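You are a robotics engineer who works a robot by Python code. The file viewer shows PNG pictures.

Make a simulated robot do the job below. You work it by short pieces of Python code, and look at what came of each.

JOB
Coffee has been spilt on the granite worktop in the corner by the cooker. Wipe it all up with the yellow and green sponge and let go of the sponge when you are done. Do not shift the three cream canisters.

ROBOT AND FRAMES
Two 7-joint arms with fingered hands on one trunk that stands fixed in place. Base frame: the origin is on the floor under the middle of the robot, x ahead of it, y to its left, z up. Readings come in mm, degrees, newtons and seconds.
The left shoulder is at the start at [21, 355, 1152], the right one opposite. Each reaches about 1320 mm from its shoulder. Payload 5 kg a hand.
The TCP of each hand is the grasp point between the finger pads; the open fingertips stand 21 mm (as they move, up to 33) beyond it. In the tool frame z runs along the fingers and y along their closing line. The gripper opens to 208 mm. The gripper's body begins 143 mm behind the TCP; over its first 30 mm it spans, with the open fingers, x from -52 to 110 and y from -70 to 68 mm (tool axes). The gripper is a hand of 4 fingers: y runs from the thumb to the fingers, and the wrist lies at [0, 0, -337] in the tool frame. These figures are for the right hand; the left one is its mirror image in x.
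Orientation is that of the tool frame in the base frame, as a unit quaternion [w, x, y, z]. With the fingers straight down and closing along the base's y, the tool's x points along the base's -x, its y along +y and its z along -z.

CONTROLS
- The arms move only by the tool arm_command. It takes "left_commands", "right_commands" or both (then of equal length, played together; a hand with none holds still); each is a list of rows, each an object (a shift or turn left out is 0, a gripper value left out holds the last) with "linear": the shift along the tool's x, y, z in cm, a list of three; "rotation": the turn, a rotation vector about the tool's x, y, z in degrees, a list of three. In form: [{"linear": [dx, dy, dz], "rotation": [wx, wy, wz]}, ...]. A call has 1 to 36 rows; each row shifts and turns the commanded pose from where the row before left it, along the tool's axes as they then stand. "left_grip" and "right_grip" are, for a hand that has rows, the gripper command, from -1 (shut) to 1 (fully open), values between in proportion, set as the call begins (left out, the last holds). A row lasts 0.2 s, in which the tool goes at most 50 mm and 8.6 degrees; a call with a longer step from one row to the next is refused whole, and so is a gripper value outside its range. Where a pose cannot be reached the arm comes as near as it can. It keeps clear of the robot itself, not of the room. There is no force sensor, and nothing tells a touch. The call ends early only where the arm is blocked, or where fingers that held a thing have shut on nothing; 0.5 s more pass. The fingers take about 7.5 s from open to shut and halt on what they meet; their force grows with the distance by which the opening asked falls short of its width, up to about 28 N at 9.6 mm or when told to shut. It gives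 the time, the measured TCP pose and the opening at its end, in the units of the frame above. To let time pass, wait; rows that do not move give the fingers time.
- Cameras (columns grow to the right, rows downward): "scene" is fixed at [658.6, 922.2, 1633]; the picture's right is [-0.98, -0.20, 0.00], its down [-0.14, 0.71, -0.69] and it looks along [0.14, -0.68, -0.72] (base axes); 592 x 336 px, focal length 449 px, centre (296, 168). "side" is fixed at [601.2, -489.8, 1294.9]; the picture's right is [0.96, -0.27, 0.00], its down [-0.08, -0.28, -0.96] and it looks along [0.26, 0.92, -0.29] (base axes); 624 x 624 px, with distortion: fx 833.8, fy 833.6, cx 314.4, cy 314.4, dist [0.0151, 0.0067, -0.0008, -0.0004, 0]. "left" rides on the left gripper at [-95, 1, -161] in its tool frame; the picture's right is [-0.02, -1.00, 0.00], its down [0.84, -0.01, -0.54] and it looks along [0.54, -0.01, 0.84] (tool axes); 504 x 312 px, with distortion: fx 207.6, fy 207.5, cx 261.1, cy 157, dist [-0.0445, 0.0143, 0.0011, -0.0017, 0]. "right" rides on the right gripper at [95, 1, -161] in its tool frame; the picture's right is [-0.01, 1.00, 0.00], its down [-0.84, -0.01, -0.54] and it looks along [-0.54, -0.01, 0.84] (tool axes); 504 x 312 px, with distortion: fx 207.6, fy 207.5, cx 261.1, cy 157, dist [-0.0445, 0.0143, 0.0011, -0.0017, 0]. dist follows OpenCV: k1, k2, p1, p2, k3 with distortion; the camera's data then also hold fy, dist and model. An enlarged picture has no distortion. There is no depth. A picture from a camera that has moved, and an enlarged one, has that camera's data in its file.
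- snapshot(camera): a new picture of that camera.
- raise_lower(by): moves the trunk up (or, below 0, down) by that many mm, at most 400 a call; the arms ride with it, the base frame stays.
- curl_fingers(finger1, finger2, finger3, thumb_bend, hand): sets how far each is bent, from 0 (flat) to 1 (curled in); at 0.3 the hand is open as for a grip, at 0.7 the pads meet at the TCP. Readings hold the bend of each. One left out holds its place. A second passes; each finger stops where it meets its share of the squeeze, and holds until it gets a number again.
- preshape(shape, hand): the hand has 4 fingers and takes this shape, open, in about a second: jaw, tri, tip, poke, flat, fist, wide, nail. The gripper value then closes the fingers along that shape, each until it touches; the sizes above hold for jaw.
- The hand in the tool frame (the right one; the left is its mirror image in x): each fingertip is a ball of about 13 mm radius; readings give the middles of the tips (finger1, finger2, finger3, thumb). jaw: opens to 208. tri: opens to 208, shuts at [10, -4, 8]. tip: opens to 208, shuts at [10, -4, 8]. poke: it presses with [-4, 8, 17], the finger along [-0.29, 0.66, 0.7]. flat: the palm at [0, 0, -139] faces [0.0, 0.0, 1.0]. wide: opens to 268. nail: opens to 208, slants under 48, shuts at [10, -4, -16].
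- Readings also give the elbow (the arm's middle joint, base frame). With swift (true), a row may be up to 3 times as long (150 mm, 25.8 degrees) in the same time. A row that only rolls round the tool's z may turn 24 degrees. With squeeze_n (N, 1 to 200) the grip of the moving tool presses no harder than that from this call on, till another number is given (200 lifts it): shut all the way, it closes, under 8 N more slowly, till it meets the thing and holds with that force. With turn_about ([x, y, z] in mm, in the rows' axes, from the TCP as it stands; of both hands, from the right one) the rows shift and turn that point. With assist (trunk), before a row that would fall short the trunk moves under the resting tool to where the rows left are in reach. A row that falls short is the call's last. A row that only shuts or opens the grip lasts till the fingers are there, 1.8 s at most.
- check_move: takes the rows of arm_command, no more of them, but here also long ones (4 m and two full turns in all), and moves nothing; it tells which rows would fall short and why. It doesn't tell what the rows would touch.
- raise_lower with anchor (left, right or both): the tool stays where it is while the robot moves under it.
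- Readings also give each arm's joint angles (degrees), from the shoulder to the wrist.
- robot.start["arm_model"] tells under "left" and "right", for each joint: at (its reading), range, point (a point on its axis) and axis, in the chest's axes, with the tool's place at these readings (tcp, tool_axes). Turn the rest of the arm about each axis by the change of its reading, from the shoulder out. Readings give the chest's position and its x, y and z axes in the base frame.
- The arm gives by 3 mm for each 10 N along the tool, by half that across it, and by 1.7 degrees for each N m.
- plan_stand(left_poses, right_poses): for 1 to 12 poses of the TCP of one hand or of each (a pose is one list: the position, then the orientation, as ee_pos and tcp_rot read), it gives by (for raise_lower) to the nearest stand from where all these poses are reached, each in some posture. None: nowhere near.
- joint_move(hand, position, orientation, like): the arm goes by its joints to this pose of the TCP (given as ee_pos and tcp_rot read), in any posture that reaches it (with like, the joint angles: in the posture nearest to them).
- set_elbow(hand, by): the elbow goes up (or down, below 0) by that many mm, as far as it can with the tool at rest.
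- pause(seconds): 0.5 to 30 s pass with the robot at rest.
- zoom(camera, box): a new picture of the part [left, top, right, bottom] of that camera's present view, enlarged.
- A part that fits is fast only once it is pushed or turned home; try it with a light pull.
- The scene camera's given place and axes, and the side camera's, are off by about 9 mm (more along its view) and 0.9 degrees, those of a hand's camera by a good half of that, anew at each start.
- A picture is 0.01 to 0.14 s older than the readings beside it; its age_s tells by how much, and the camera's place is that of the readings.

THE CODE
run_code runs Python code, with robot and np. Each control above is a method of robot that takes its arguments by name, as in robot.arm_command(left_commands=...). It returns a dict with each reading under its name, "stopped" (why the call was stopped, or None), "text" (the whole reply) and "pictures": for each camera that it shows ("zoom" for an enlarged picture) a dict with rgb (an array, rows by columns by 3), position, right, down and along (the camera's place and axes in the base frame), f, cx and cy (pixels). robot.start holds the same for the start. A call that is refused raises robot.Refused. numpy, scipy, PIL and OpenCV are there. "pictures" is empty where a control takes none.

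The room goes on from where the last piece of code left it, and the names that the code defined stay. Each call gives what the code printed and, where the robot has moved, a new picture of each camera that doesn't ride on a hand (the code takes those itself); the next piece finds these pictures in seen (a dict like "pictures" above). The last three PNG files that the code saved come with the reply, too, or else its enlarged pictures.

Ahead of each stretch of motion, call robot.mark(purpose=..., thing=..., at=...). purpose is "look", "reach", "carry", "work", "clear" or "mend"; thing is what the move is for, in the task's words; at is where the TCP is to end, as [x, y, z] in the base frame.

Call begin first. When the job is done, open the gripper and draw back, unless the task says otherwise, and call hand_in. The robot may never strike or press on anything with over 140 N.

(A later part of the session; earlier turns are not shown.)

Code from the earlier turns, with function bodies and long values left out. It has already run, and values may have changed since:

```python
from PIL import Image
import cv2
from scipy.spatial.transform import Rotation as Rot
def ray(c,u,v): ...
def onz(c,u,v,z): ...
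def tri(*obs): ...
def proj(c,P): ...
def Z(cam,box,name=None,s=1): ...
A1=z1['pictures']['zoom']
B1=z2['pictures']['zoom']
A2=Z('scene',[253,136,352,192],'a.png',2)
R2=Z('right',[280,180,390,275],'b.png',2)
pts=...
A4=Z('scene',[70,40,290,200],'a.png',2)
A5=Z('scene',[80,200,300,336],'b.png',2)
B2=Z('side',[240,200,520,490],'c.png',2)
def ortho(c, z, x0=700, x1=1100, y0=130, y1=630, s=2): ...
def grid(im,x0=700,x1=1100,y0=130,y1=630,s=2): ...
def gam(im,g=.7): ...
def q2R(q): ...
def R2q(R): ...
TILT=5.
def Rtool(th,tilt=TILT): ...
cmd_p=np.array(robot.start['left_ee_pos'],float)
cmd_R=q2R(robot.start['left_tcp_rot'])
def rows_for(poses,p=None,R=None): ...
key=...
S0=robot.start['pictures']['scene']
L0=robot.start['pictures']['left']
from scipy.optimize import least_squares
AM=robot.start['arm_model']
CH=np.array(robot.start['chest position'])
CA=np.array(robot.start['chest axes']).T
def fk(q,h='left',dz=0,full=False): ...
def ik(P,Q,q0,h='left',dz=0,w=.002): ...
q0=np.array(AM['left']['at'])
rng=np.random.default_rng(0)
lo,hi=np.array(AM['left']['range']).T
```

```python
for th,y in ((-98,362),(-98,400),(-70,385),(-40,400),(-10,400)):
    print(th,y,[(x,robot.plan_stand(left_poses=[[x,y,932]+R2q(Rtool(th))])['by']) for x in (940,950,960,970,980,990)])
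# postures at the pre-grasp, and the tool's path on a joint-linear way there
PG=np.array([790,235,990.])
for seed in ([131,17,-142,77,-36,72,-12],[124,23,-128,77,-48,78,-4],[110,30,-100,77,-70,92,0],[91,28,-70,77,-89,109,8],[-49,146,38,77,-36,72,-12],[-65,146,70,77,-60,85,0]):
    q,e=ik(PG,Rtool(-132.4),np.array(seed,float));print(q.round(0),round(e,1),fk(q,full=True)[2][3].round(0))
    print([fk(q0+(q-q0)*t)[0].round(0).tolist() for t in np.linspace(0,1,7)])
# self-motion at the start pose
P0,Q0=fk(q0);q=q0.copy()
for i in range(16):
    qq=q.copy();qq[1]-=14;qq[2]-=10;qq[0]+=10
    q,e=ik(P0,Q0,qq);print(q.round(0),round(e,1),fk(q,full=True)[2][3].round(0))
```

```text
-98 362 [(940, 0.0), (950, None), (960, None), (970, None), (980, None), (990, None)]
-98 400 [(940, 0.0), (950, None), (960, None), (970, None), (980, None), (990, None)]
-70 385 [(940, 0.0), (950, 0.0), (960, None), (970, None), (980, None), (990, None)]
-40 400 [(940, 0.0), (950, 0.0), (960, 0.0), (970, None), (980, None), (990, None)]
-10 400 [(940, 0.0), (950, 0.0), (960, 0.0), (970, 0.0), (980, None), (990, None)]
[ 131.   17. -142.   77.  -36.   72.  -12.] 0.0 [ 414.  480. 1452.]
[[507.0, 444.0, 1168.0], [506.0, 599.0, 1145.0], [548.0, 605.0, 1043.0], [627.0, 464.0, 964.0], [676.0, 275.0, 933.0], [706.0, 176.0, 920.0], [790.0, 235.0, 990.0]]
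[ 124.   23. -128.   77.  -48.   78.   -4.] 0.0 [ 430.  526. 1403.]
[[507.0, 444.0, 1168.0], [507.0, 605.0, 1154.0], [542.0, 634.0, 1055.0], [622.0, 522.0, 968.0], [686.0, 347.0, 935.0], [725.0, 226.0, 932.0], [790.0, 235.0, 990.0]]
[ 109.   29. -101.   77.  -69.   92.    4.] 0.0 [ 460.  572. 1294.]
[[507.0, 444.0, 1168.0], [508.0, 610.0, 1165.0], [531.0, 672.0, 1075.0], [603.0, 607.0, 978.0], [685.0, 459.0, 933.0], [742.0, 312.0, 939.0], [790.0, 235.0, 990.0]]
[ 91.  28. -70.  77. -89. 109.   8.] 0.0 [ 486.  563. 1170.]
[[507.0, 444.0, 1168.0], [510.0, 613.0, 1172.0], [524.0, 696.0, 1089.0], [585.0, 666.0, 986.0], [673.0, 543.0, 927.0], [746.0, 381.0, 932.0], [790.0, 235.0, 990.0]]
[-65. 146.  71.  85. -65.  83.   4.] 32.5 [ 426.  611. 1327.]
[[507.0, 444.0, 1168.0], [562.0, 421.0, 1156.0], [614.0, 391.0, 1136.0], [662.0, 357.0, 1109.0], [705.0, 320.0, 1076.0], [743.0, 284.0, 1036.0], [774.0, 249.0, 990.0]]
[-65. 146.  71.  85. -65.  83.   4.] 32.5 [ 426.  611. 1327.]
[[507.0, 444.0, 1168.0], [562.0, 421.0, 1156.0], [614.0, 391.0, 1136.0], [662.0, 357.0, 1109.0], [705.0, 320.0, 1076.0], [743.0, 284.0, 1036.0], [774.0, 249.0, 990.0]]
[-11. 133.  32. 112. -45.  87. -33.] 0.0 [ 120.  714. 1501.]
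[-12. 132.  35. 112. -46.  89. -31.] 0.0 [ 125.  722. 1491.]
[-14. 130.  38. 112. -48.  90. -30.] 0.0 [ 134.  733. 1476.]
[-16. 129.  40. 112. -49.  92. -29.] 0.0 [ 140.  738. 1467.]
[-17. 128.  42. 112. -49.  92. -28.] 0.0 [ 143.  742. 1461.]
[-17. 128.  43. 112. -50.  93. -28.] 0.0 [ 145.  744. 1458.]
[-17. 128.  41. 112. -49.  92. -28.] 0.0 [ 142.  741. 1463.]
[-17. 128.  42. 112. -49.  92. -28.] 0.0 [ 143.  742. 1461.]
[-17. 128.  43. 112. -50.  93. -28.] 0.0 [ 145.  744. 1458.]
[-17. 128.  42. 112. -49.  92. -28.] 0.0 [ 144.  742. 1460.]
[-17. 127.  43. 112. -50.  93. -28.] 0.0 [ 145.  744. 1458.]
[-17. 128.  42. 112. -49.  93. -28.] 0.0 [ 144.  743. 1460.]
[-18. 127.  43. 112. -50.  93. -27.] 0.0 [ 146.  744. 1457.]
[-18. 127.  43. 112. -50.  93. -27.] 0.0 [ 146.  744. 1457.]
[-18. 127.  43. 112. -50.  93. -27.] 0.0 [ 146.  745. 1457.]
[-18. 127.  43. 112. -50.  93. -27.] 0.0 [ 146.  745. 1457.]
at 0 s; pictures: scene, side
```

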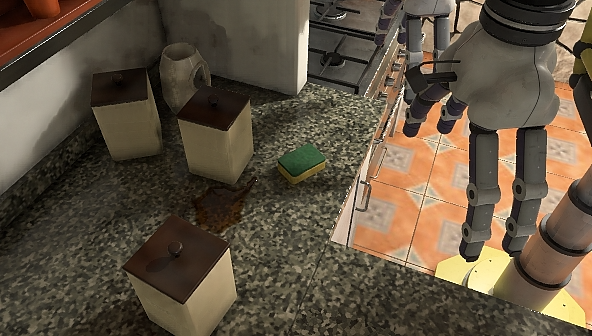

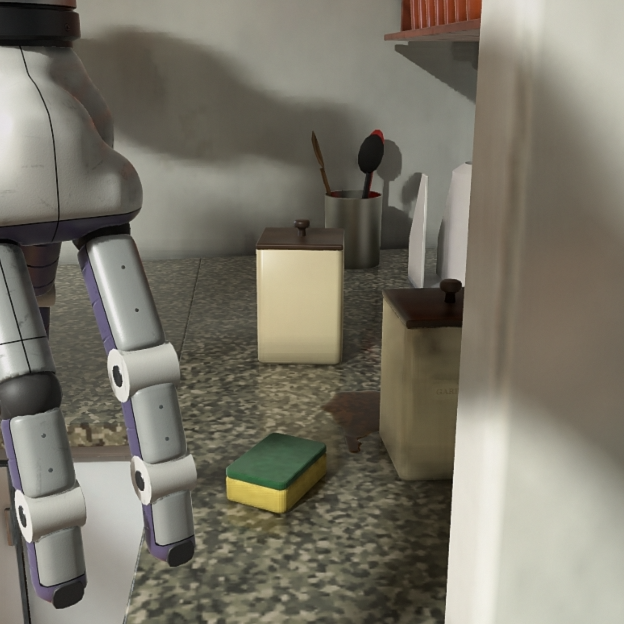

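```python
tips=np.array([[sx*45,sy*130,21] for sx in(-1,1) for sy in (-1,1)])
for E in ([720,290,1080],[740,280,1100],[700,310,1100],[760,260,1080],[720,290,1050]):
  for seed in ([135,25,-130,90,-45,75,-10],[120,35,-105,90,-65,92,0]):
    q,e=ik(np.array(E,float),Rtool(-138,4),np.array(seed,float))
    T=[fk(q0+(q-q0)*t,full=True) for t in np.linspace(0,1,21)]
    Ps=np.array([t[0] for t in T]);tp=np.vstack([t[0]+t[1].apply(tips) for t in T]);el=np.array([t[2][3] for t in T])
    d=np.array(E)-P0;u=np.clip((Ps-P0)@d/(d@d),0,1);dev=np.linalg.norm(Ps-P0-u[:,None]*d,axis=1).max()
    print(E,q.round(0),'dev',dev.round(0),'minz',Ps[:,2].min().round(0),'tipz',tp[:,2].min().round(0),'dC',np.linalg.norm(tp[:,:2]-[905,602],axis=1).min().round(0),'dA',np.linalg.norm(tp[:,:2]-[968,250],axis=1).min().round(0),'dR',np.linalg.norm(tp[:,:2]-[560,120],axis=1).min().round(0),'elbow ymax',el[:,1].max().round(0))
```

```text
[720, 290, 1080] [ 137.   29. -133.   86.  -44.   81.  -10.] dev 193.0 minz 1006.0 tipz 900.0 dC 230.0 dA 132.0 dR 148.0 elbow ymax 865.0
[720, 290, 1080] [ 120.   36. -105.   86.  -62.   95.    0.] dev 221.0 minz 1005.0 tipz 913.0 dC 206.0 dA 132.0 dR 194.0 elbow ymax 865.0
[740, 280, 1100] [ 136.   26. -132.   81.  -43.   83.  -12.] dev 199.0 minz 1007.0 tipz 900.0 dC 218.0 dA 115.0 dR 167.0 elbow ymax 865.0
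[740, 280, 1100] [ 120.   34. -105.   81.  -62.   97.   -2.] dev 227.0 minz 1008.0 tipz 914.0 dC 192.0 dA 115.0 dR 194.0 elbow ymax 864.0
[700, 310, 1100] [ 140.   31. -133.   89.  -44.   83.  -10.] dev 191.0 minz 1020.0 tipz 913.0 dC 240.0 dA 149.0 dR 135.0 elbow ymax 865.0
[700, 310, 1100] [ 122.   39. -105.   89.  -62.   97.    0.] dev 216.0 minz 1020.0 tipz 928.0 dC 218.0 dA 149.0 dR 186.0 elbow ymax 865.0
[760, 260, 1080] [ 133.   24. -132.   78.  -43.   82.  -12.] dev 205.0 minz 991.0 tipz 886.0 dC 208.0 dA 106.0 dR 180.0 elbow ymax 865.0
[760, 260, 1080] [ 118.   31. -105.   78.  -62.   95.   -2.] dev 234.0 minz 991.0 tipz 898.0 dC 180.0 dA 106.0 dR 194.0 elbow ymax 864.0
[720, 290, 1050] [ 136.   29. -133.   88.  -46.   79.  -10.] dev 194.0 minz 990.0 tipz 888.0 dC 230.0 dA 132.0 dR 146.0 elbow ymax 865.0
[720, 290, 1050] [ 119.   37. -106.   88.  -64.   93.    1.] dev 223.0 minz 989.0 tipz 899.0 dC 207.0 dA 132.0 dR 194.0 elbow ymax 865.0
at 0 s; pictures: none, as the robot has not moved
```

```python
def evalq(q,qs=None):
    qs=q0 if qs is None else qs
    T=[fk(qs+(q-qs)*t) for t in np.linspace(0,1,17)]
    Ps=np.array([t[0] for t in T]);tp=np.vstack([t[0]+t[1].apply(tips) for t in T])
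    d=Ps[-1]-Ps[0];u=np.clip((Ps-Ps[0])@d/(d@d+1e-9),0,1);dev=np.linalg.norm(Ps-Ps[0]-u[:,None]*d,axis=1).max()
    tilt=max(np.degrees(np.arccos(-t[1].as_matrix()[2,2])) for t in T)
    return dict(dev=round(dev),sink=round(min(Ps[0,2],Ps[-1,2])-Ps[:,2].min()),tipz=round(tp[:,2].min()),tilt=round(tilt),L=round(np.linalg.norm(np.diff(Ps,axis=0),axis=1).sum()),dC=round(np.linalg.norm(tp[:,:2]-[905,602],axis=1).min()),dA=round(np.linalg.norm(tp[:,:2]-[968,250],axis=1).min()),dR=round(np.linalg.norm(tp[:,:2]-[560,120],axis=1).min()))
for E in ([600,380,1130],[600,380,1080],[650,330,1130],[650,330,1080],[700,300,1170],[740,280,1200],[680,400,1100],[560,450,1120]):
  for seed in ([150,25,-146,90,-35,75,-10],[135,25,-125,90,-45,75,-10],[120,35,-100,90,-65,92,0],[100,35,-75,90,-85,110,0]):
    q,e=ik(np.array(E,float),Rtool(-140,3),np.array(seed,float))
    print(E,q.round(0),round(e),evalq(q))
```

```text
[600, 380, 1130] [ 157.   36. -146.  102.  -40.   80.  -15.] 0 {'dev': 170, 'sink': 77, 'tipz': 940, 'tilt': 50, 'L': 676, 'dC': 296, 'dA': 258, 'dR': 52}
[600, 380, 1130] [ 149.   43. -133.  102.  -49.   87.   -8.] 0 {'dev': 185, 'sink': 76, 'tipz': 949, 'tilt': 45, 'L': 625, 'dC': 289, 'dA': 258, 'dR': 101}
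[600, 380, 1130] [ 129.   51. -105.  102.  -60.  100.    1.] 0 {'dev': 202, 'sink': 74, 'tipz': 967, 'tilt': 36, 'L': 586, 'dC': 279, 'dA': 258, 'dR': 151}
[600, 380, 1130] [107.  51. -75. 102. -69. 114.   8.] 0 {'dev': 210, 'sink': 72, 'tipz': 984, 'tilt': 28, 'L': 586, 'dC': 275, 'dA': 258, 'dR': 158}
[600, 380, 1080] [ 154.   38. -146.  106.  -44.   76.  -13.] 0 {'dev': 171, 'sink': 53, 'tipz': 922, 'tilt': 49, 'L': 676, 'dC': 295, 'dA': 258, 'dR': 50}
[600, 380, 1080] [ 145.   45. -132.  106.  -52.   84.   -6.] 0 {'dev': 188, 'sink': 51, 'tipz': 929, 'tilt': 43, 'L': 620, 'dC': 289, 'dA': 258, 'dR': 100}
[600, 380, 1080] [ 124.   53. -102.  106.  -64.   99.    3.] 0 {'dev': 207, 'sink': 51, 'tipz': 947, 'tilt': 33, 'L': 581, 'dC': 281, 'dA': 258, 'dR': 154}
[600, 380, 1080] [100.  52. -72. 106. -73. 113.   9.] 0 {'dev': 214, 'sink': 50, 'tipz': 962, 'tilt': 26, 'L': 585, 'dC': 277, 'dA': 258, 'dR': 158}
[650, 330, 1130] [ 152.   29. -145.   95.  -36.   78.  -17.] 0 {'dev': 167, 'sink': 82, 'tipz': 932, 'tilt': 55, 'L': 731, 'dC': 277, 'dA': 201, 'dR': 67}
[650, 330, 1130] [ 144.   36. -131.   95.  -46.   85.   -9.] 0 {'dev': 183, 'sink': 82, 'tipz': 940, 'tilt': 48, 'L': 679, 'dC': 264, 'dA': 201, 'dR': 103}
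[650, 330, 1130] [ 125.   43. -103.   95.  -61.  100.    2.] 0 {'dev': 204, 'sink': 83, 'tipz': 956, 'tilt': 38, 'L': 652, 'dC': 248, 'dA': 201, 'dR': 152}
[650, 330, 1130] [105.  43. -74.  95. -72. 114.   8.] 0 {'dev': 217, 'sink': 84, 'tipz': 968, 'tilt': 31, 'L': 668, 'dC': 240, 'dA': 201, 'dR': 160}
[650, 330, 1080] [ 150.   29. -146.   99.  -39.   74.  -15.] 0 {'dev': 166, 'sink': 60, 'tipz': 915, 'tilt': 54, 'L': 737, 'dC': 277, 'dA': 201, 'dR': 64}
[650, 330, 1080] [ 141.   37. -131.   99.  -49.   82.   -7.] 0 {'dev': 185, 'sink': 55, 'tipz': 921, 'tilt': 47, 'L': 676, 'dC': 264, 'dA': 201, 'dR': 101}
[650, 330, 1080] [ 122.   45. -103.   99.  -64.   97.    3.] 0 {'dev': 207, 'sink': 58, 'tipz': 934, 'tilt': 37, 'L': 647, 'dC': 250, 'dA': 201, 'dR': 151}
[650, 330, 1080] [100.  44. -73.  99. -76. 112.   9.] 0 {'dev': 221, 'sink': 63, 'tipz': 946, 'tilt': 29, 'L': 667, 'dC': 243, 'dA': 201, 'dR': 160}
[700, 300, 1170] [ 148.   23. -143.   84.  -34.   83.  -19.] 0 {'dev': 177, 'sink': 122, 'tipz': 930, 'tilt': 57, 'L': 786, 'dC': 250, 'dA': 152, 'dR': 112}
[700, 300, 1170] [ 141.   30. -129.   84.  -44.   89.  -12.] 0 {'dev': 194, 'sink': 119, 'tipz': 938, 'tilt': 51, 'L': 749, 'dC': 237, 'dA': 152, 'dR': 142}
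[700, 300, 1170] [ 125.   36. -102.   84.  -60.  102.   -2.] 0 {'dev': 216, 'sink': 116, 'tipz': 955, 'tilt': 42, 'L': 736, 'dC': 213, 'dA': 152, 'dR': 185}
[700, 300, 1170] [110.  36. -79.  84. -72. 114.   4.] 0 {'dev': 232, 'sink': 116, 'tipz': 965, 'tilt': 35, 'L': 757, 'dC': 199, 'dA': 152, 'dR': 194}
[740, 280, 1200] [ 144.   19. -141.   73.  -32.   88.  -22.] 0 {'dev': 192, 'sink': 133, 'tipz': 920, 'tilt': 59, 'L': 847, 'dC': 226, 'dA': 118, 'dR': 152}
[740, 280, 1200] [ 138.   24. -127.   73.  -43.   93.  -15.] 0 {'dev': 208, 'sink': 127, 'tipz': 930, 'tilt': 54, 'L': 820, 'dC': 209, 'dA': 118, 'dR': 181}
[740, 280, 1200] [ 124.   30. -100.   73.  -61.  105.   -5.] 0 {'dev': 234, 'sink': 118, 'tipz': 949, 'tilt': 44, 'L': 818, 'dC': 181, 'dA': 118, 'dR': 194}
[740, 280, 1200] [113.  30. -82.  73. -72. 114.  -1.] 0 {'dev': 248, 'sink': 118, 'tipz': 958, 'tilt': 39, 'L': 838, 'dC': 167, 'dA': 118, 'dR': 194}
[680, 400, 1100] [ 148.   34. -146.   92.  -42.   79.  -21.] 0 {'dev': 192, 'sink': 93, 'tipz': 899, 'tilt': 51, 'L': 746, 'dC': 259, 'dA': 188, 'dR': 119}
[680, 400, 1100] [ 141.   40. -133.   92.  -51.   86.  -14.] 0 {'dev': 207, 'sink': 88, 'tipz': 910, 'tilt': 46, 'L': 698, 'dC': 246, 'dA': 188, 'dR': 162}
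[680, 400, 1100] [ 122.   48. -103.   92.  -65.  100.   -5.] 0 {'dev': 231, 'sink': 80, 'tipz': 933, 'tilt': 35, 'L': 665, 'dC': 226, 'dA': 188, 'dR': 194}
[680, 400, 1100] [103.  47. -75.  92. -76. 114.  -1.] 0 {'dev': 245, 'sink': 76, 'tipz': 951, 'tilt': 28, 'L': 674, 'dC': 213, 'dA': 188, 'dR': 194}
[560, 450, 1120] [ 160.   47. -146.  107.  -47.   85.  -14.] 0 {'dev': 188, 'sink': 76, 'tipz': 939, 'tilt': 44, 'L': 628, 'dC': 309, 'dA': 307, 'dR': 115}
[560, 450, 1120] [ 152.   53. -134.  107.  -53.   91.   -9.] 0 {'dev': 201, 'sink': 74, 'tipz': 949, 'tilt': 40, 'L': 586, 'dC': 306, 'dA': 311, 'dR': 154}
[560, 450, 1120] [ 129.   60. -103.  107.  -62.  104.   -1.] 0 {'dev': 217, 'sink': 65, 'tipz': 974, 'tilt': 31, 'L': 537, 'dC': 302, 'dA': 318, 'dR': 194}
[560, 450, 1120] [109.  60. -78. 107. -68. 114.   4.] 0 {'dev': 219, 'sink': 58, 'tipz': 993, 'tilt': 25, 'L': 523, 'dC': 299, 'dA': 318, 'dR': 194}
at 0 s; pictures: none, as the robot has not moved
```

```python
robot.mark(purpose='reach',thing='yellow and green sponge',at=[790,234,934])
E=[670,315,1120];ER=Rtool(-140,3)
q,e=ik(np.array(E,float),ER,np.array([138,30,-128,92,-47,82,-8.]));print(q.round(0),evalq(q))
def show(r):
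    print({k:r[k] for k in ('stopped','time_s','left_ee_pos','left_tcp_rot','left_opening','left_fingertips','left_joint angles','left_elbow','chest position') if k in r})
try:
    r=robot.joint_move(hand='left',position=E,orientation=R2q(ER),like=q.tolist());print(r['text'])
    cmd_p=np.array(E,float);cmd_R=ER
except robot.Refused as ex: print('refused',ex)
```

```text
[ 141.   34. -129.   93.  -47.   85.   -9.] {'dev': 187, 'sink': 81, 'tipz': 932, 'tilt': 49, 'L': 699, 'dC': 254, 'dA': 181, 'dR': 117}
refused it found no way there; nothing moved
at 0 s; pictures: scene, side
```

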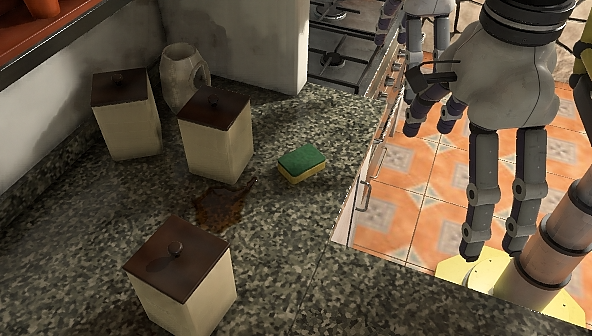

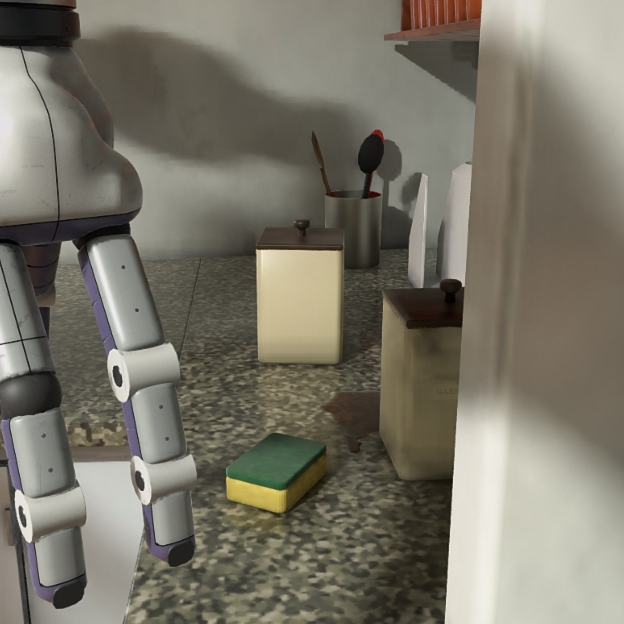

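```python
from scipy.optimize import minimize
AX=np.array(AM['left']['axis']);AX/=np.linalg.norm(AX,axis=1)[:,None];PT=np.array(AM['left']['point'])
def fkb(Q):
    n=len(Q);R=np.tile(np.eye(3),(n,1,1));t=np.zeros((n,3));pts=[]
    for i in range(7):
        pts.append(R@PT[i]+t)
        Ri=Rot.from_rotvec(np.radians(Q[:,i]-q0[i])[:,None]*AX[i]).as_matrix()
        t=t+np.einsum('nij,nj->ni',R,PT[i]-Ri@PT[i]);R=R@Ri
    return (R@np.array(AM['left']['tcp'])+t)@CA.T+CH, CA@R@np.array(AM['left']['tool_axes']).T, np.array(pts)@CA.T+CH
ts=np.linspace(0,1,25)[:,None];RG=Rtool(-132.4)
def met(q):
    Ps,Rs,pp=fkb(q0+(q-q0)*ts);tp=(Ps[:,None]+np.einsum('nij,kj->nki',Rs,tips)).reshape(-1,3)
    d=Ps[-1]-Ps[0];u=np.clip((Ps-Ps[0])@d/(d@d+1e-9),0,1);dev=np.linalg.norm(Ps-Ps[0]-u[:,None]*d,axis=1).max()
    RR=Rot.from_matrix(Rs);ang=np.degrees((RR[:-1].inv()*RR[1:]).magnitude().sum()+(RR[-1].inv()*RG).magnitude())
    L=np.linalg.norm(np.diff(Ps,axis=0),axis=1).sum()+np.linalg.norm(Ps[-1]-PG)
    return dict(dev=dev,sink=min(Ps[0,2],Ps[-1,2])-Ps[:,2].min(),tipz=tp[:,2].min(),L=L,ang=ang,dR=np.linalg.norm(tp[:,:2]-[560,120],axis=1).min(),dC=np.linalg.norm(tp[:,:2]-[905,602],axis=1).min(),dA=np.linalg.norm(tp[:,:2]-[968,250],axis=1).min()),Ps[-1],RR[-1]
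def cost(q):
    m,P,R=met(q);pen=lambda v:max(0,v)**2
    return m['L']+3*m['ang']+pen(m['dev']-185)+pen(m['sink']-35)+pen(955-m['tipz'])+pen(130-m['dR'])+pen(200-m['dC'])+pen(160-m['dA'])
bd=list(zip(lo+8,hi-8));bd[1]=(10,72);bd[0]=(70,162)
sol=[]
for seed in ([141,34,-129,93,-47,85,-9],[109,60,-78,107,-68,105,4],[100,44,-73,99,-76,105,9],[130,65,-100,115,-60,95,0]):
    o=minimize(cost,np.array(seed,float),bounds=bd,method='SLSQP',options={'maxiter':200})
    m,P,R=met(o.x);sol.append(o.x);print(round(o.fun),o.x.round(0),{k:round(v) for k,v in m.items()},P.round(0),R.as_matrix()[:,2].round(2),R.as_matrix()[:,0].round(2))
```

```text
920 [ 70.  72. -28. 127. -68. 107.  13.] {'dev': 148, 'sink': 9, 'tipz': 1025, 'L': 732, 'ang': 63, 'dR': 194, 'dC': 359, 'dA': 385} [ 474.  439. 1102.] [ 0.2  -0.28 -0.94] [-0.73 -0.68  0.04]
920 [ 70.  72. -28. 127. -68. 107.  13.] {'dev': 148, 'sink': 9, 'tipz': 1025, 'L': 732, 'ang': 63, 'dR': 194, 'dC': 359, 'dA': 385} [ 474.  439. 1102.] [ 0.2  -0.28 -0.94] [-0.73 -0.68  0.04]
920 [ 70.  72. -28. 127. -68. 107.  13.] {'dev': 148, 'sink': 9, 'tipz': 1025, 'L': 732, 'ang': 63, 'dR': 194, 'dC': 359, 'dA': 385} [ 474.  439. 1102.] [ 0.2  -0.28 -0.94] [-0.73 -0.68  0.04]
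920 [ 70.  72. -28. 127. -68. 107.  13.] {'dev': 148, 'sink': 9, 'tipz': 1025, 'L': 732, 'ang': 63, 'dR': 194, 'dC': 359, 'dA': 385} [ 474.  439. 1102.] [ 0.2  -0.28 -0.94] [-0.73 -0.68  0.04]
at 0 s; pictures: none, as the robot has not moved
```

```python
sol=[]
for j1,j2,j6,xm in ((95,70,105,0),(105,68,102,0),(100,60,105,600),(100,60,105,650),(110,60,100,620),(100,60,108,700)):
    bd=list(zip(lo+8,hi-8));bd[1]=(10,j2);bd[0]=(j1,162);bd[5]=(0,j6)
    o=minimize(lambda q:cost(q)+max(0,xm-met(q)[1][0])**2,np.array([112,55,-78,107,-68,98,4.]),bounds=bd,method='SLSQP',options={'maxiter':200})
    m,P,R=met(o.x);sol.append(o.x);print(round(o.fun),o.x.round(0),{k:round(v) for k,v in m.items()},P.round(0),R.as_matrix()[:,2].round(2),R.as_matrix()[:,0].round(2))
```

```text
996 [ 95.  70. -57. 126. -67. 104.  18.] {'dev': 176, 'sink': 20, 'tipz': 1012, 'L': 787, 'ang': 70, 'dR': 165, 'dC': 348, 'dA': 372} [ 484.  409. 1101.] [ 0.16 -0.19 -0.97] [-0.7  -0.71  0.03]
1027 [105.  68. -71. 125. -67. 101.  18.] {'dev': 183, 'sink': 23, 'tipz': 994, 'L': 801, 'ang': 75, 'dR': 147, 'dC': 335, 'dA': 351} [ 501.  391. 1089.] [ 0.13 -0.17 -0.98] [-0.7  -0.71  0.03]
1042 [100.  60. -71. 117. -74.  93.  16.] {'dev': 185, 'sink': 28, 'tipz': 965, 'L': 787, 'ang': 85, 'dR': 133, 'dC': 266, 'dA': 244} [ 600.  329. 1076.] [ 0.18 -0.26 -0.95] [-0.7  -0.71  0.06]
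1066 [100.  60. -75. 113. -74.  82.  12.] {'dev': 186, 'sink': 26, 'tipz': 955, 'L': 777, 'ang': 96, 'dR': 159, 'dC': 229, 'dA': 196} [ 650.  298. 1076.] [ 0.23 -0.39 -0.89] [-0.72 -0.69  0.12]
1071 [110.  60. -85. 116. -71.  84.  14.] {'dev': 186, 'sink': 25, 'tipz': 955, 'L': 786, 'ang': 95, 'dR': 138, 'dC': 251, 'dA': 224} [ 620.  308. 1071.] [ 0.19 -0.31 -0.93] [-0.71 -0.7   0.08]
1115 [100.  60. -78. 108. -68.  71.  -1.] {'dev': 186, 'sink': 27, 'tipz': 955, 'L': 776, 'ang': 112, 'dR': 184, 'dC': 200, 'dA': 160} [ 699.  272. 1091.] [ 0.25 -0.56 -0.79] [-0.8  -0.58  0.16]
at 0 s; pictures: none, as the robot has not moved
```

```python
q=sol[2];m,E,ER=met(q)
robot.mark(purpose='reach',thing='yellow and green sponge',at=[790,234,934])
try:
    r=robot.joint_move(hand='left',position=E.tolist(),orientation=R2q(ER),like=q.tolist());print(r['text'])
    cmd_p=np.array(E,float);cmd_R=ER
    print(robot.check_move(left_commands=rows_for(key))['text'])
except robot.Refused as ex: print('refused',ex)
```

```text
time_s: 8.1
left_ee_pos: [598.7, 329.1, 1075.7]
left_tcp_rot: [0.033, -0.383, 0.91, -0.158]
left_opening: 207.8
left_shape: jaw
left_bend: [0.3, 0.3, 0.3, 0.3]
left_fingertips: [[-28.8, 116.8, 8.9], [28.9, 117.4, 8.2], [28.7, -117.2, 7.6], [-28.6, -116.7, 7.3]]
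left_joint angles: [97.9, 59.7, -68.7, 117.0, -74.7, 94.4, 16.7]
left_elbow: [302.9, 776.8, 1203.6]
right_ee_pos: [572.3, -0.0, 1067.5]
right_tcp_rot: [0.0, -0.167, 0.986, 0.0]
right_opening: 207.8
right_shape: jaw
right_bend: [0.3, 0.3, 0.3, 0.3]
right_fingertips: [[29.2, 115.7, 9.1], [-28.9, 116.0, 9.2], [-29.8, -115.7, 8.7], [29.9, -117.0, 8.1]]
right_joint angles: [116.0, 16.0, -91.4, 97.6, -64.6, 92.4, 152.5]
right_elbow: [471.7, -460.1, 1367.8]
trunk travel left (down, up): [-530.0, 91.0]
chest position: [-0.3, -0.5, 1151.4]
chest axes: [[1.0, 0.0, -0.0025], [0.0, 1.0, -0.0001], [0.0025, 0.0001, 1.0]]
every row is in reach
left fingertips at the last pose, as now bent (base frame): [[723.0, 335.0, 930.0], [684.0, 292.0, 935.0], [856.0, 134.0, 935.0], [895.0, 177.0, 930.0]]
at 8 s; pictures: scene, side
```

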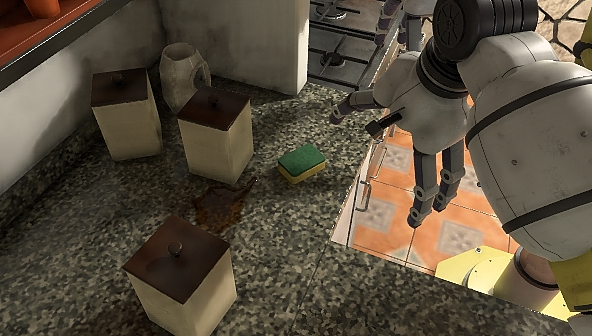

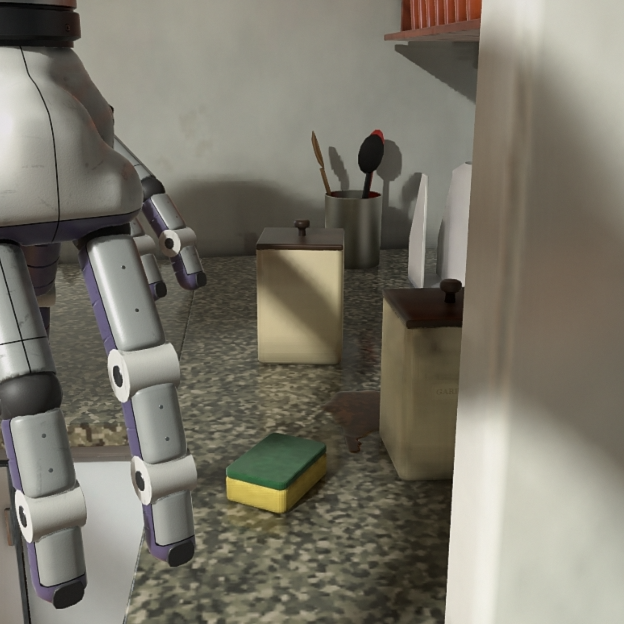

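```python
def tiles(cam,box,nx,ny):
    l,t,rr,b=box;w=(rr-l)/nx;h=(b-t)/ny
    return [robot.zoom(camera=cam,box=[int(l+i*w),int(t+j*h),int(l+(i+1)*w),int(t+(j+1)*h)])['pictures']['zoom'] for i in range(nx) for j in range(ny)]
V={}
V['scene']=dict(cam='scene',T=tiles('scene',[80,80,440,320],3,4))
V['side']=dict(cam='side',T=tiles('side',[120,330,460,624],3,3))
V['right']=dict(cam='right',T=tiles('right',[170,80,390,300],2,3))
V['L1']=dict(cam='left',T=tiles('left',[0,0,504,312],3,3),p=np.array(r['left_ee_pos']),R=q2R(r['left_tcp_rot']))
BX=dict(x0=500,x1=1120,y0=-50,y1=750,s=1.5)
def mosaic(T,z,x0,x1,y0,y1,s):
    xs=x1-(np.arange(int((x1-x0)*s))+.5)/s; ys=y1-(np.arange(int((y1-y0)*s))+.5)/s
    X,Y=np.meshgrid(xs,ys,indexing='ij');P=np.c_[X.ravel(),Y.ravel(),np.full(X.size,z)]
    out=np.zeros((*X.shape,3),np.uint8)
    for c in T:
        uv=proj(c,P).reshape(*X.shape,2).astype(np.float32);h,w=c['rgb'].shape[:2]
        ok=(uv[...,0]>=0)&(uv[...,0]<=w)&(uv[...,1]>=0)&(uv[...,1]<=h)&(((P-c['position'])@c['along']).reshape(X.shape)>0)
        im=cv2.remap(c['rgb'],uv[...,0]-.5,uv[...,1]-.5,cv2.INTER_LINEAR,borderMode=cv2.BORDER_REPLICATE);out[ok]=im[ok]
    return out
for k,n in (('scene','a.png'),('L1','b.png'),('right','c.png')):
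    Image.fromarray(grid(gam(mosaic(V[k]['T'],893,**BX)),**BX)).save(n)
```

```text
at 8 s; pictures: a.png, b.png, c.png
```

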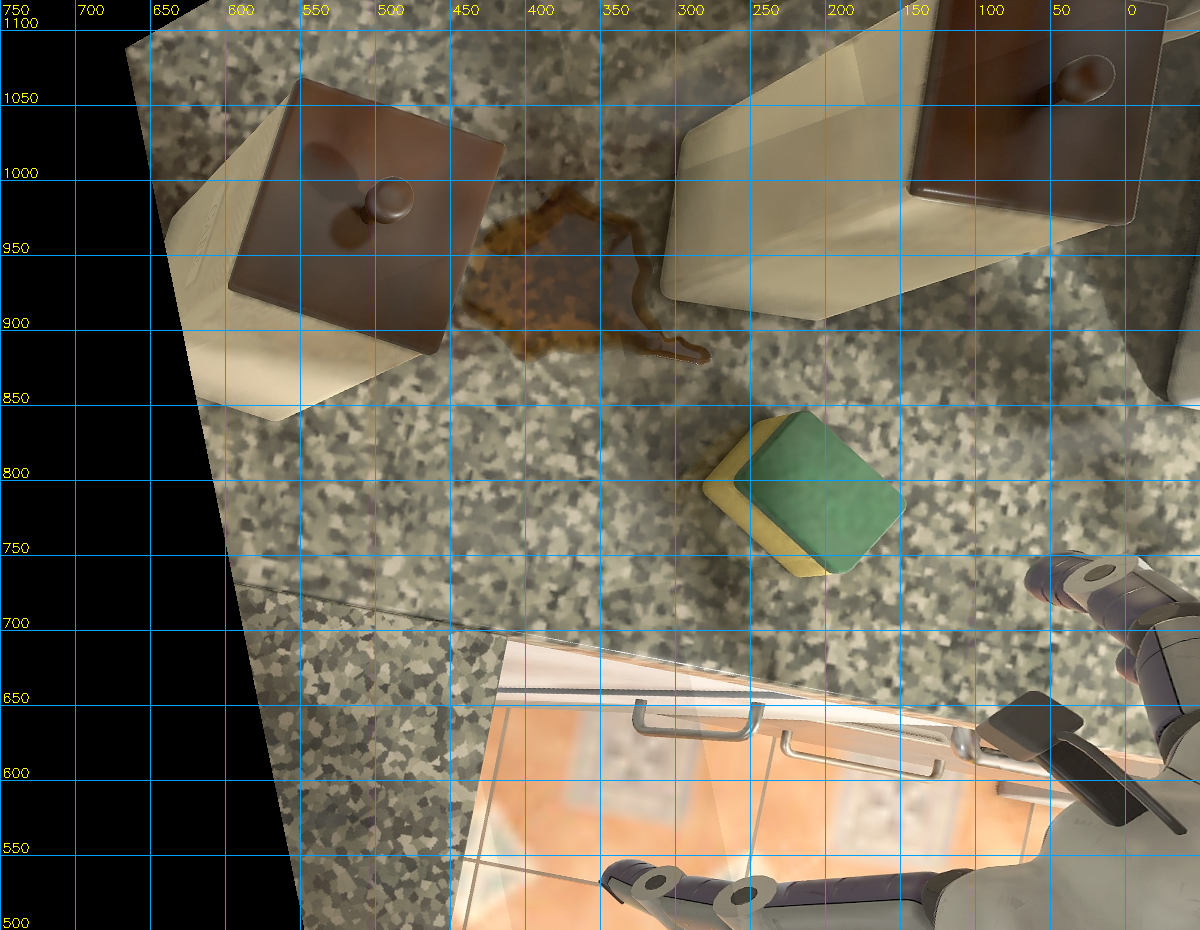

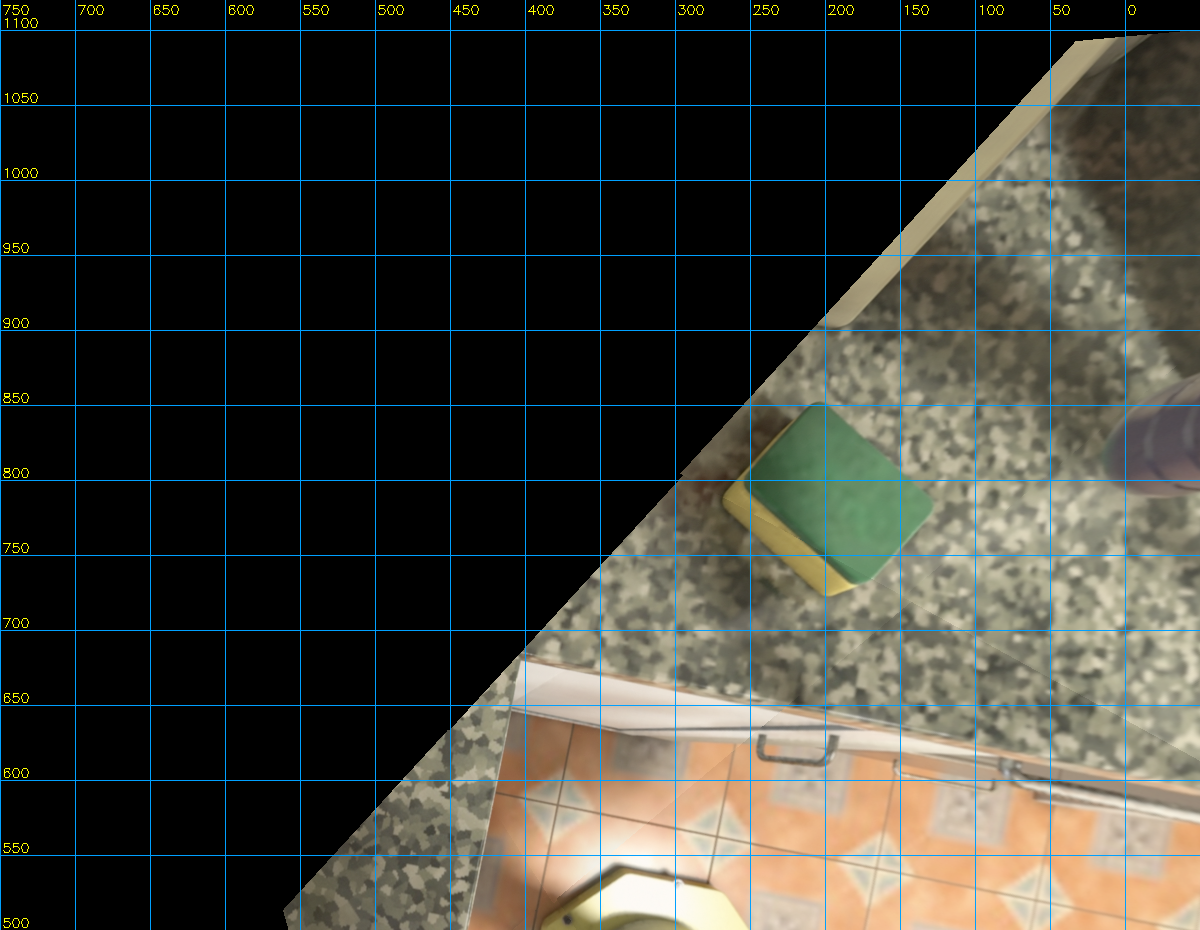

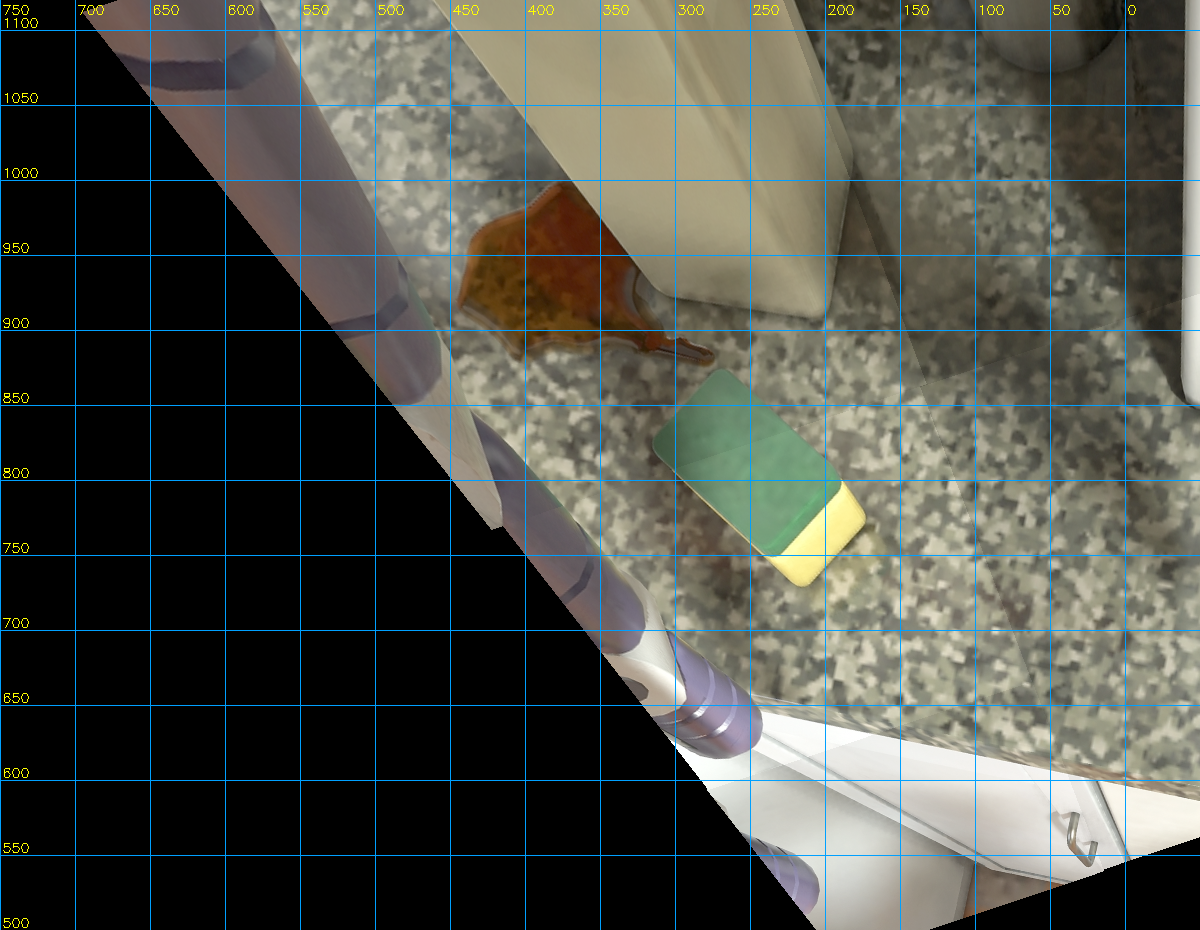

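```python
V['L0']=dict(cam='left',T=[L0])
def hp(im,s=1.5):
    g=np.log(im.astype(np.float32).mean(2)+12);return cv2.GaussianBlur(g,(0,0),.9*s)-cv2.GaussianBlur(g,(0,0),7*s)
def axes(c):
    M=np.c_[c['right'],c['down'],c['along']];u,_,vt=np.linalg.svd(M);return u@vt
def toray(c,P):
    d=(P-c['position'])@axes(c);return d/np.linalg.norm(d,axis=-1,keepdims=True)
def match(ka,kb,z=897,hw=21,sr=40,thr=.72,step=24):
    ims=[mosaic(V[k]['T'],z,**BX) for k in (ka,kb)];a,b=[hp(i) for i in ims];out=[];s=BX['s']
    def gr(im):
        f=im.astype(float);return (f.sum(2)>0)&(f[...,0]<1.3*f[...,1]+6)&(f[...,2]<f[...,1]+6)&(f[...,1]<1.25*f[...,0]+6)
    ma=gr(ims[0])
    for i in range(hw+sr,a.shape[0]-hw-sr,step):
        for j in range(hw+sr,a.shape[1]-hw-sr,step):
            if ma[i-hw:i+hw+1,j-hw:j+hw+1].mean()<.985: continue
            t=a[i-hw:i+hw+1,j-hw:j+hw+1]
            gx,gy=np.gradient(t);ev=np.linalg.eigvalsh(np.cov(gx.ravel(),gy.ravel()))
            if t.std()<.07 or ev[0]<.35*ev[1]: continue
            m=cv2.matchTemplate(b[i-hw-sr:i+hw+sr+1,j-hw-sr:j+hw+sr+1],t,cv2.TM_CCOEFF_NORMED)
            u,v=np.unravel_index(m.argmax(),m.shape)
            if m[u,v]<thr or not(0<u<2*sr and 0<v<2*sr) or m[u,v]>.9999: continue
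            du=.5*(m[u-1,v]-m[u+1,v])/(m[u-1,v]-2*m[u,v]+m[u+1,v]);dv=.5*(m[u,v-1]-m[u,v+1])/(m[u,v-1]-2*m[u,v]+m[u,v+1])
            W=lambda ii,jj:[BX['x1']-(ii+.5)/s,BX['y1']-(jj+.5)/s,z]
            out.append([W(i,j),W(i+u+du-sr,j+v+dv-sr)])
    out=np.array(out)
    if len(out)<6: print(ka,kb,'few',len(out));return None
    H,inl=cv2.findHomography(out[:,0,:2],out[:,1,:2],cv2.RANSAC,1.2);out=out[inl[:,0]>0]
    print(ka,kb,len(inl),len(out),(out[:,1]-out[:,0]).mean(0).round(1))
    return ka,kb,toray(V[ka]['T'][0],out[:,0]),toray(V[kb]['T'][0],out[:,1])
MS=[m for m in (match('scene','right'),match('scene','L1'),match('right','L1'),match('scene','side',thr=.6),match('scene','L0',thr=.6),match('L1','L0',thr=.6)) if m]
CI={'scene':0,'side':1,'right':2,'left':3}
def pose(c,cam,x):
    d=x[6*CI[cam]:6*CI[cam]+6];M=axes(c)
    return c['position']+M@d[:3],M@Rot.from_rotvec(np.radians(d[3:])).as_matrix()
SIG=np.r_[[5,5,8,.5,.5,.5]*2,[3,3,4,.3,.3,.3]*2]
EXTRA=[]
def solve():
    lv=[k for k in V if V[k]['cam']=='left']
    def hit(k,d,x):
        p,M=pose(V[k]['T'][0],V[k]['cam'],x)
        if k in lv:
            e=x[25+6*lv.index(k):31+6*lv.index(k)];p=p+e[:3];M=Rot.from_rotvec(np.radians(e[3:])).as_matrix()@M
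        d=d@M.T;return (p+d*((x[24]-p[2])/d[:,2])[:,None])[:,:2]
    def f(x):
        res=[x[:24]/SIG,x[25:]/np.array([.4,.4,.4,.06,.06,.06]*len(lv))]
        for ka,kb,da,db in MS: res.append((hit(ka,da,x)-hit(kb,db,x)).ravel()/(1. if kb in('side','L0') else .5))
        for g in EXTRA: res.append(g(x))
        return np.concatenate(res)
    o=least_squares(f,np.r_[np.zeros(24),897,np.zeros(6*len(lv))]);sd=np.sqrt(np.diag(np.linalg.inv(o.jac.T@o.jac)))
    print(o.x[:24].reshape(4,6).round(2),'\nsd',sd[:24].reshape(4,6).round(2),'\nz',o.x[24].round(1),sd[24].round(1));print(o.x[25:].reshape(-1,6).round(2))
    for ka,kb,da,db in MS: print(ka,kb,(hit(ka,da,o.x)-hit(kb,db,o.x)).std(0).round(2))
    return o.x
X=solve()
def fix(c,cam):
    p,M=pose(c,cam,X);c=dict(c);c.update(position=p,right=M[:,0],down=M[:,1],along=M[:,2]);return c
def sponge():
    o={}
    for k,(a,b,c) in pts.items():
        o[k]=tri((fix(A2,'scene'),a[0]/2,a[1]/2),(fix(B1,'side'),*b),(fix(R2,'right'),c[0]/2,c[1]/2));print(k,o[k]);o[k]=o[k][0]
    L=(o['highx']+o['highy']-o['lowx']-o['lowy'])/2;W=(o['highy']+o['lowx']-o['highx']-o['lowy'])/2
    print(np.mean(list(o.values()),0),np.linalg.norm(L),np.linalg.norm(W),np.degrees(np.arctan2(L[1],L[0])),np.degrees(np.arctan2(W[1],W[0]))-90)
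sponge()
```

```text
scene right 286 265 [ -8.2 -13.9   0. ]
scene L1 216 197 [-12.9 -20.4   0. ]
right L1 276 270 [-3.2 -7.3  0. ]
scene side 293 266 [-19.4 -12.8   0. ]
scene L0 127 98 [-11.2 -18.1   0. ]
L1 L0 116 107 [ 5.4 -0.2  0. ]
[[  0.85 -12.77   1.14   0.11   1.09  -0.13]
 [ -0.56  -6.96   5.03  -0.02   0.18  -0.23]
 [  0.75  -0.93   6.53  -0.27   0.37  -0.11]
 [  1.05   0.88   7.41   0.09   0.05   0.34]] 
sd [[1.9  1.81 2.9  0.03 0.09 0.09]
 [2.42 2.01 3.49 0.03 0.12 0.05]
 [1.77 1.83 2.16 0.02 0.07 0.11]
 [1.24 1.99 1.38 0.07 0.09 0.11]] 
z 905.9 2.5
[[ 0.1  -0.02  0.05  0.   -0.02  0.05]
 [-0.12  0.04 -0.08 -0.    0.02 -0.05]]
scene right [0.21 0.21]
scene L1 [0.19 0.17]
right L1 [0.17 0.17]
scene side [0.23 0.16]
scene L0 [0.21 0.22]
L1 L0 [0.22 0.18]
lowy (array([761.8, 164. , 936.8]), [0.3, 1.2, 1.3])
highx (array([823.1, 230.3, 937.5]), [1.1, 0.5, 0.7])
highy (array([775.5, 272.6, 938.1]), [0.5, 0.4, 0.4])
lowx (array([714.3, 205.5, 937.4]), [1.4, 0.4, 1.1])
[768.675 218.1   937.45 ] 90.55905531751092 63.37959056352448 47.439025842625604 48.614216535700336
at 8 s; pictures: none, as the robot has not moved
```

```python
from scipy.spatial.transform import Slerp
def ease(n):
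    t=np.arange(1,n+1)/n;return t*t*(3-2*t)
def go(poses,**kw):
    global cmd_p,cmd_R,r
    r=robot.arm_command(left_commands=rows_for(poses),**kw)
    cmd_p=np.array(poses[-1][0],float);cmd_R=poses[-1][1]
    show(r);print('err',(np.array(r['left_ee_pos'])-cmd_p).round(1),(q2R(r['left_tcp_rot'])*cmd_R.inv()).as_rotvec(degrees=True).round(2))
    if r['stopped']: print(r['text'])
    return r
RG=Rtool(-132.3);PG=np.array([775,224.5,1003.])
sl=Slerp([0,1],Rot.concatenate([cmd_R,RG]));c1=np.array([760,235,1070.])
poses=[((1-t)**2*cmd_p+2*t*(1-t)*c1+t*t*PG,sl(t)) for t in ease(17)]
print(robot.check_move(left_commands=rows_for(poses))['text'])
robot.mark(purpose='reach',thing='yellow and green sponge',at=[775,224,943])
go(poses,left_grip=-0.08)
V['L2']=dict(cam='left',T=tiles('left',[0,0,504,312],3,3),p=np.array(r['left_ee_pos']),R=q2R(r['left_tcp_rot']),tips=r['left_fingertips'])
LZ=Z('left',[135,40,385,200],'a.png',2);SZ=Z('side',[130,330,370,570],'b.png',2);RZ=Z('right',[270,170,410,290],'c.png',2)
```

```text
every row is in reach
left fingertips at the last pose, as now bent (base frame): [[708.0, 324.0, 993.0], [669.0, 281.0, 998.0], [842.0, 124.0, 998.0], [881.0, 166.0, 993.0]]
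{'stopped': None, 'time_s': 12.0, 'left_ee_pos': [776.0, 224.7, 1003.3], 'left_tcp_rot': [-0.037, -0.403, 0.914, -0.016], 'left_opening': 95.3, 'left_fingertips': [[-29.1, 60.8, 9.4], [28.9, 59.8, 8.9], [28.9, -59.8, 8.9], [-28.7, -61.1, 7.8]], 'left_joint angles': [97.5, 29.4, -79.8, 79.1, -81.3, 103.9, 9.5], 'left_elbow': [478.2, 575.9, 1216.8], 'chest position': [1.4, -0.6, 1151.4]}
err [1.  0.2 0.3] [ 0.3  -0.23 -0.11]
at 12 s; pictures: scene, side, a.png, b.png, c.png
```

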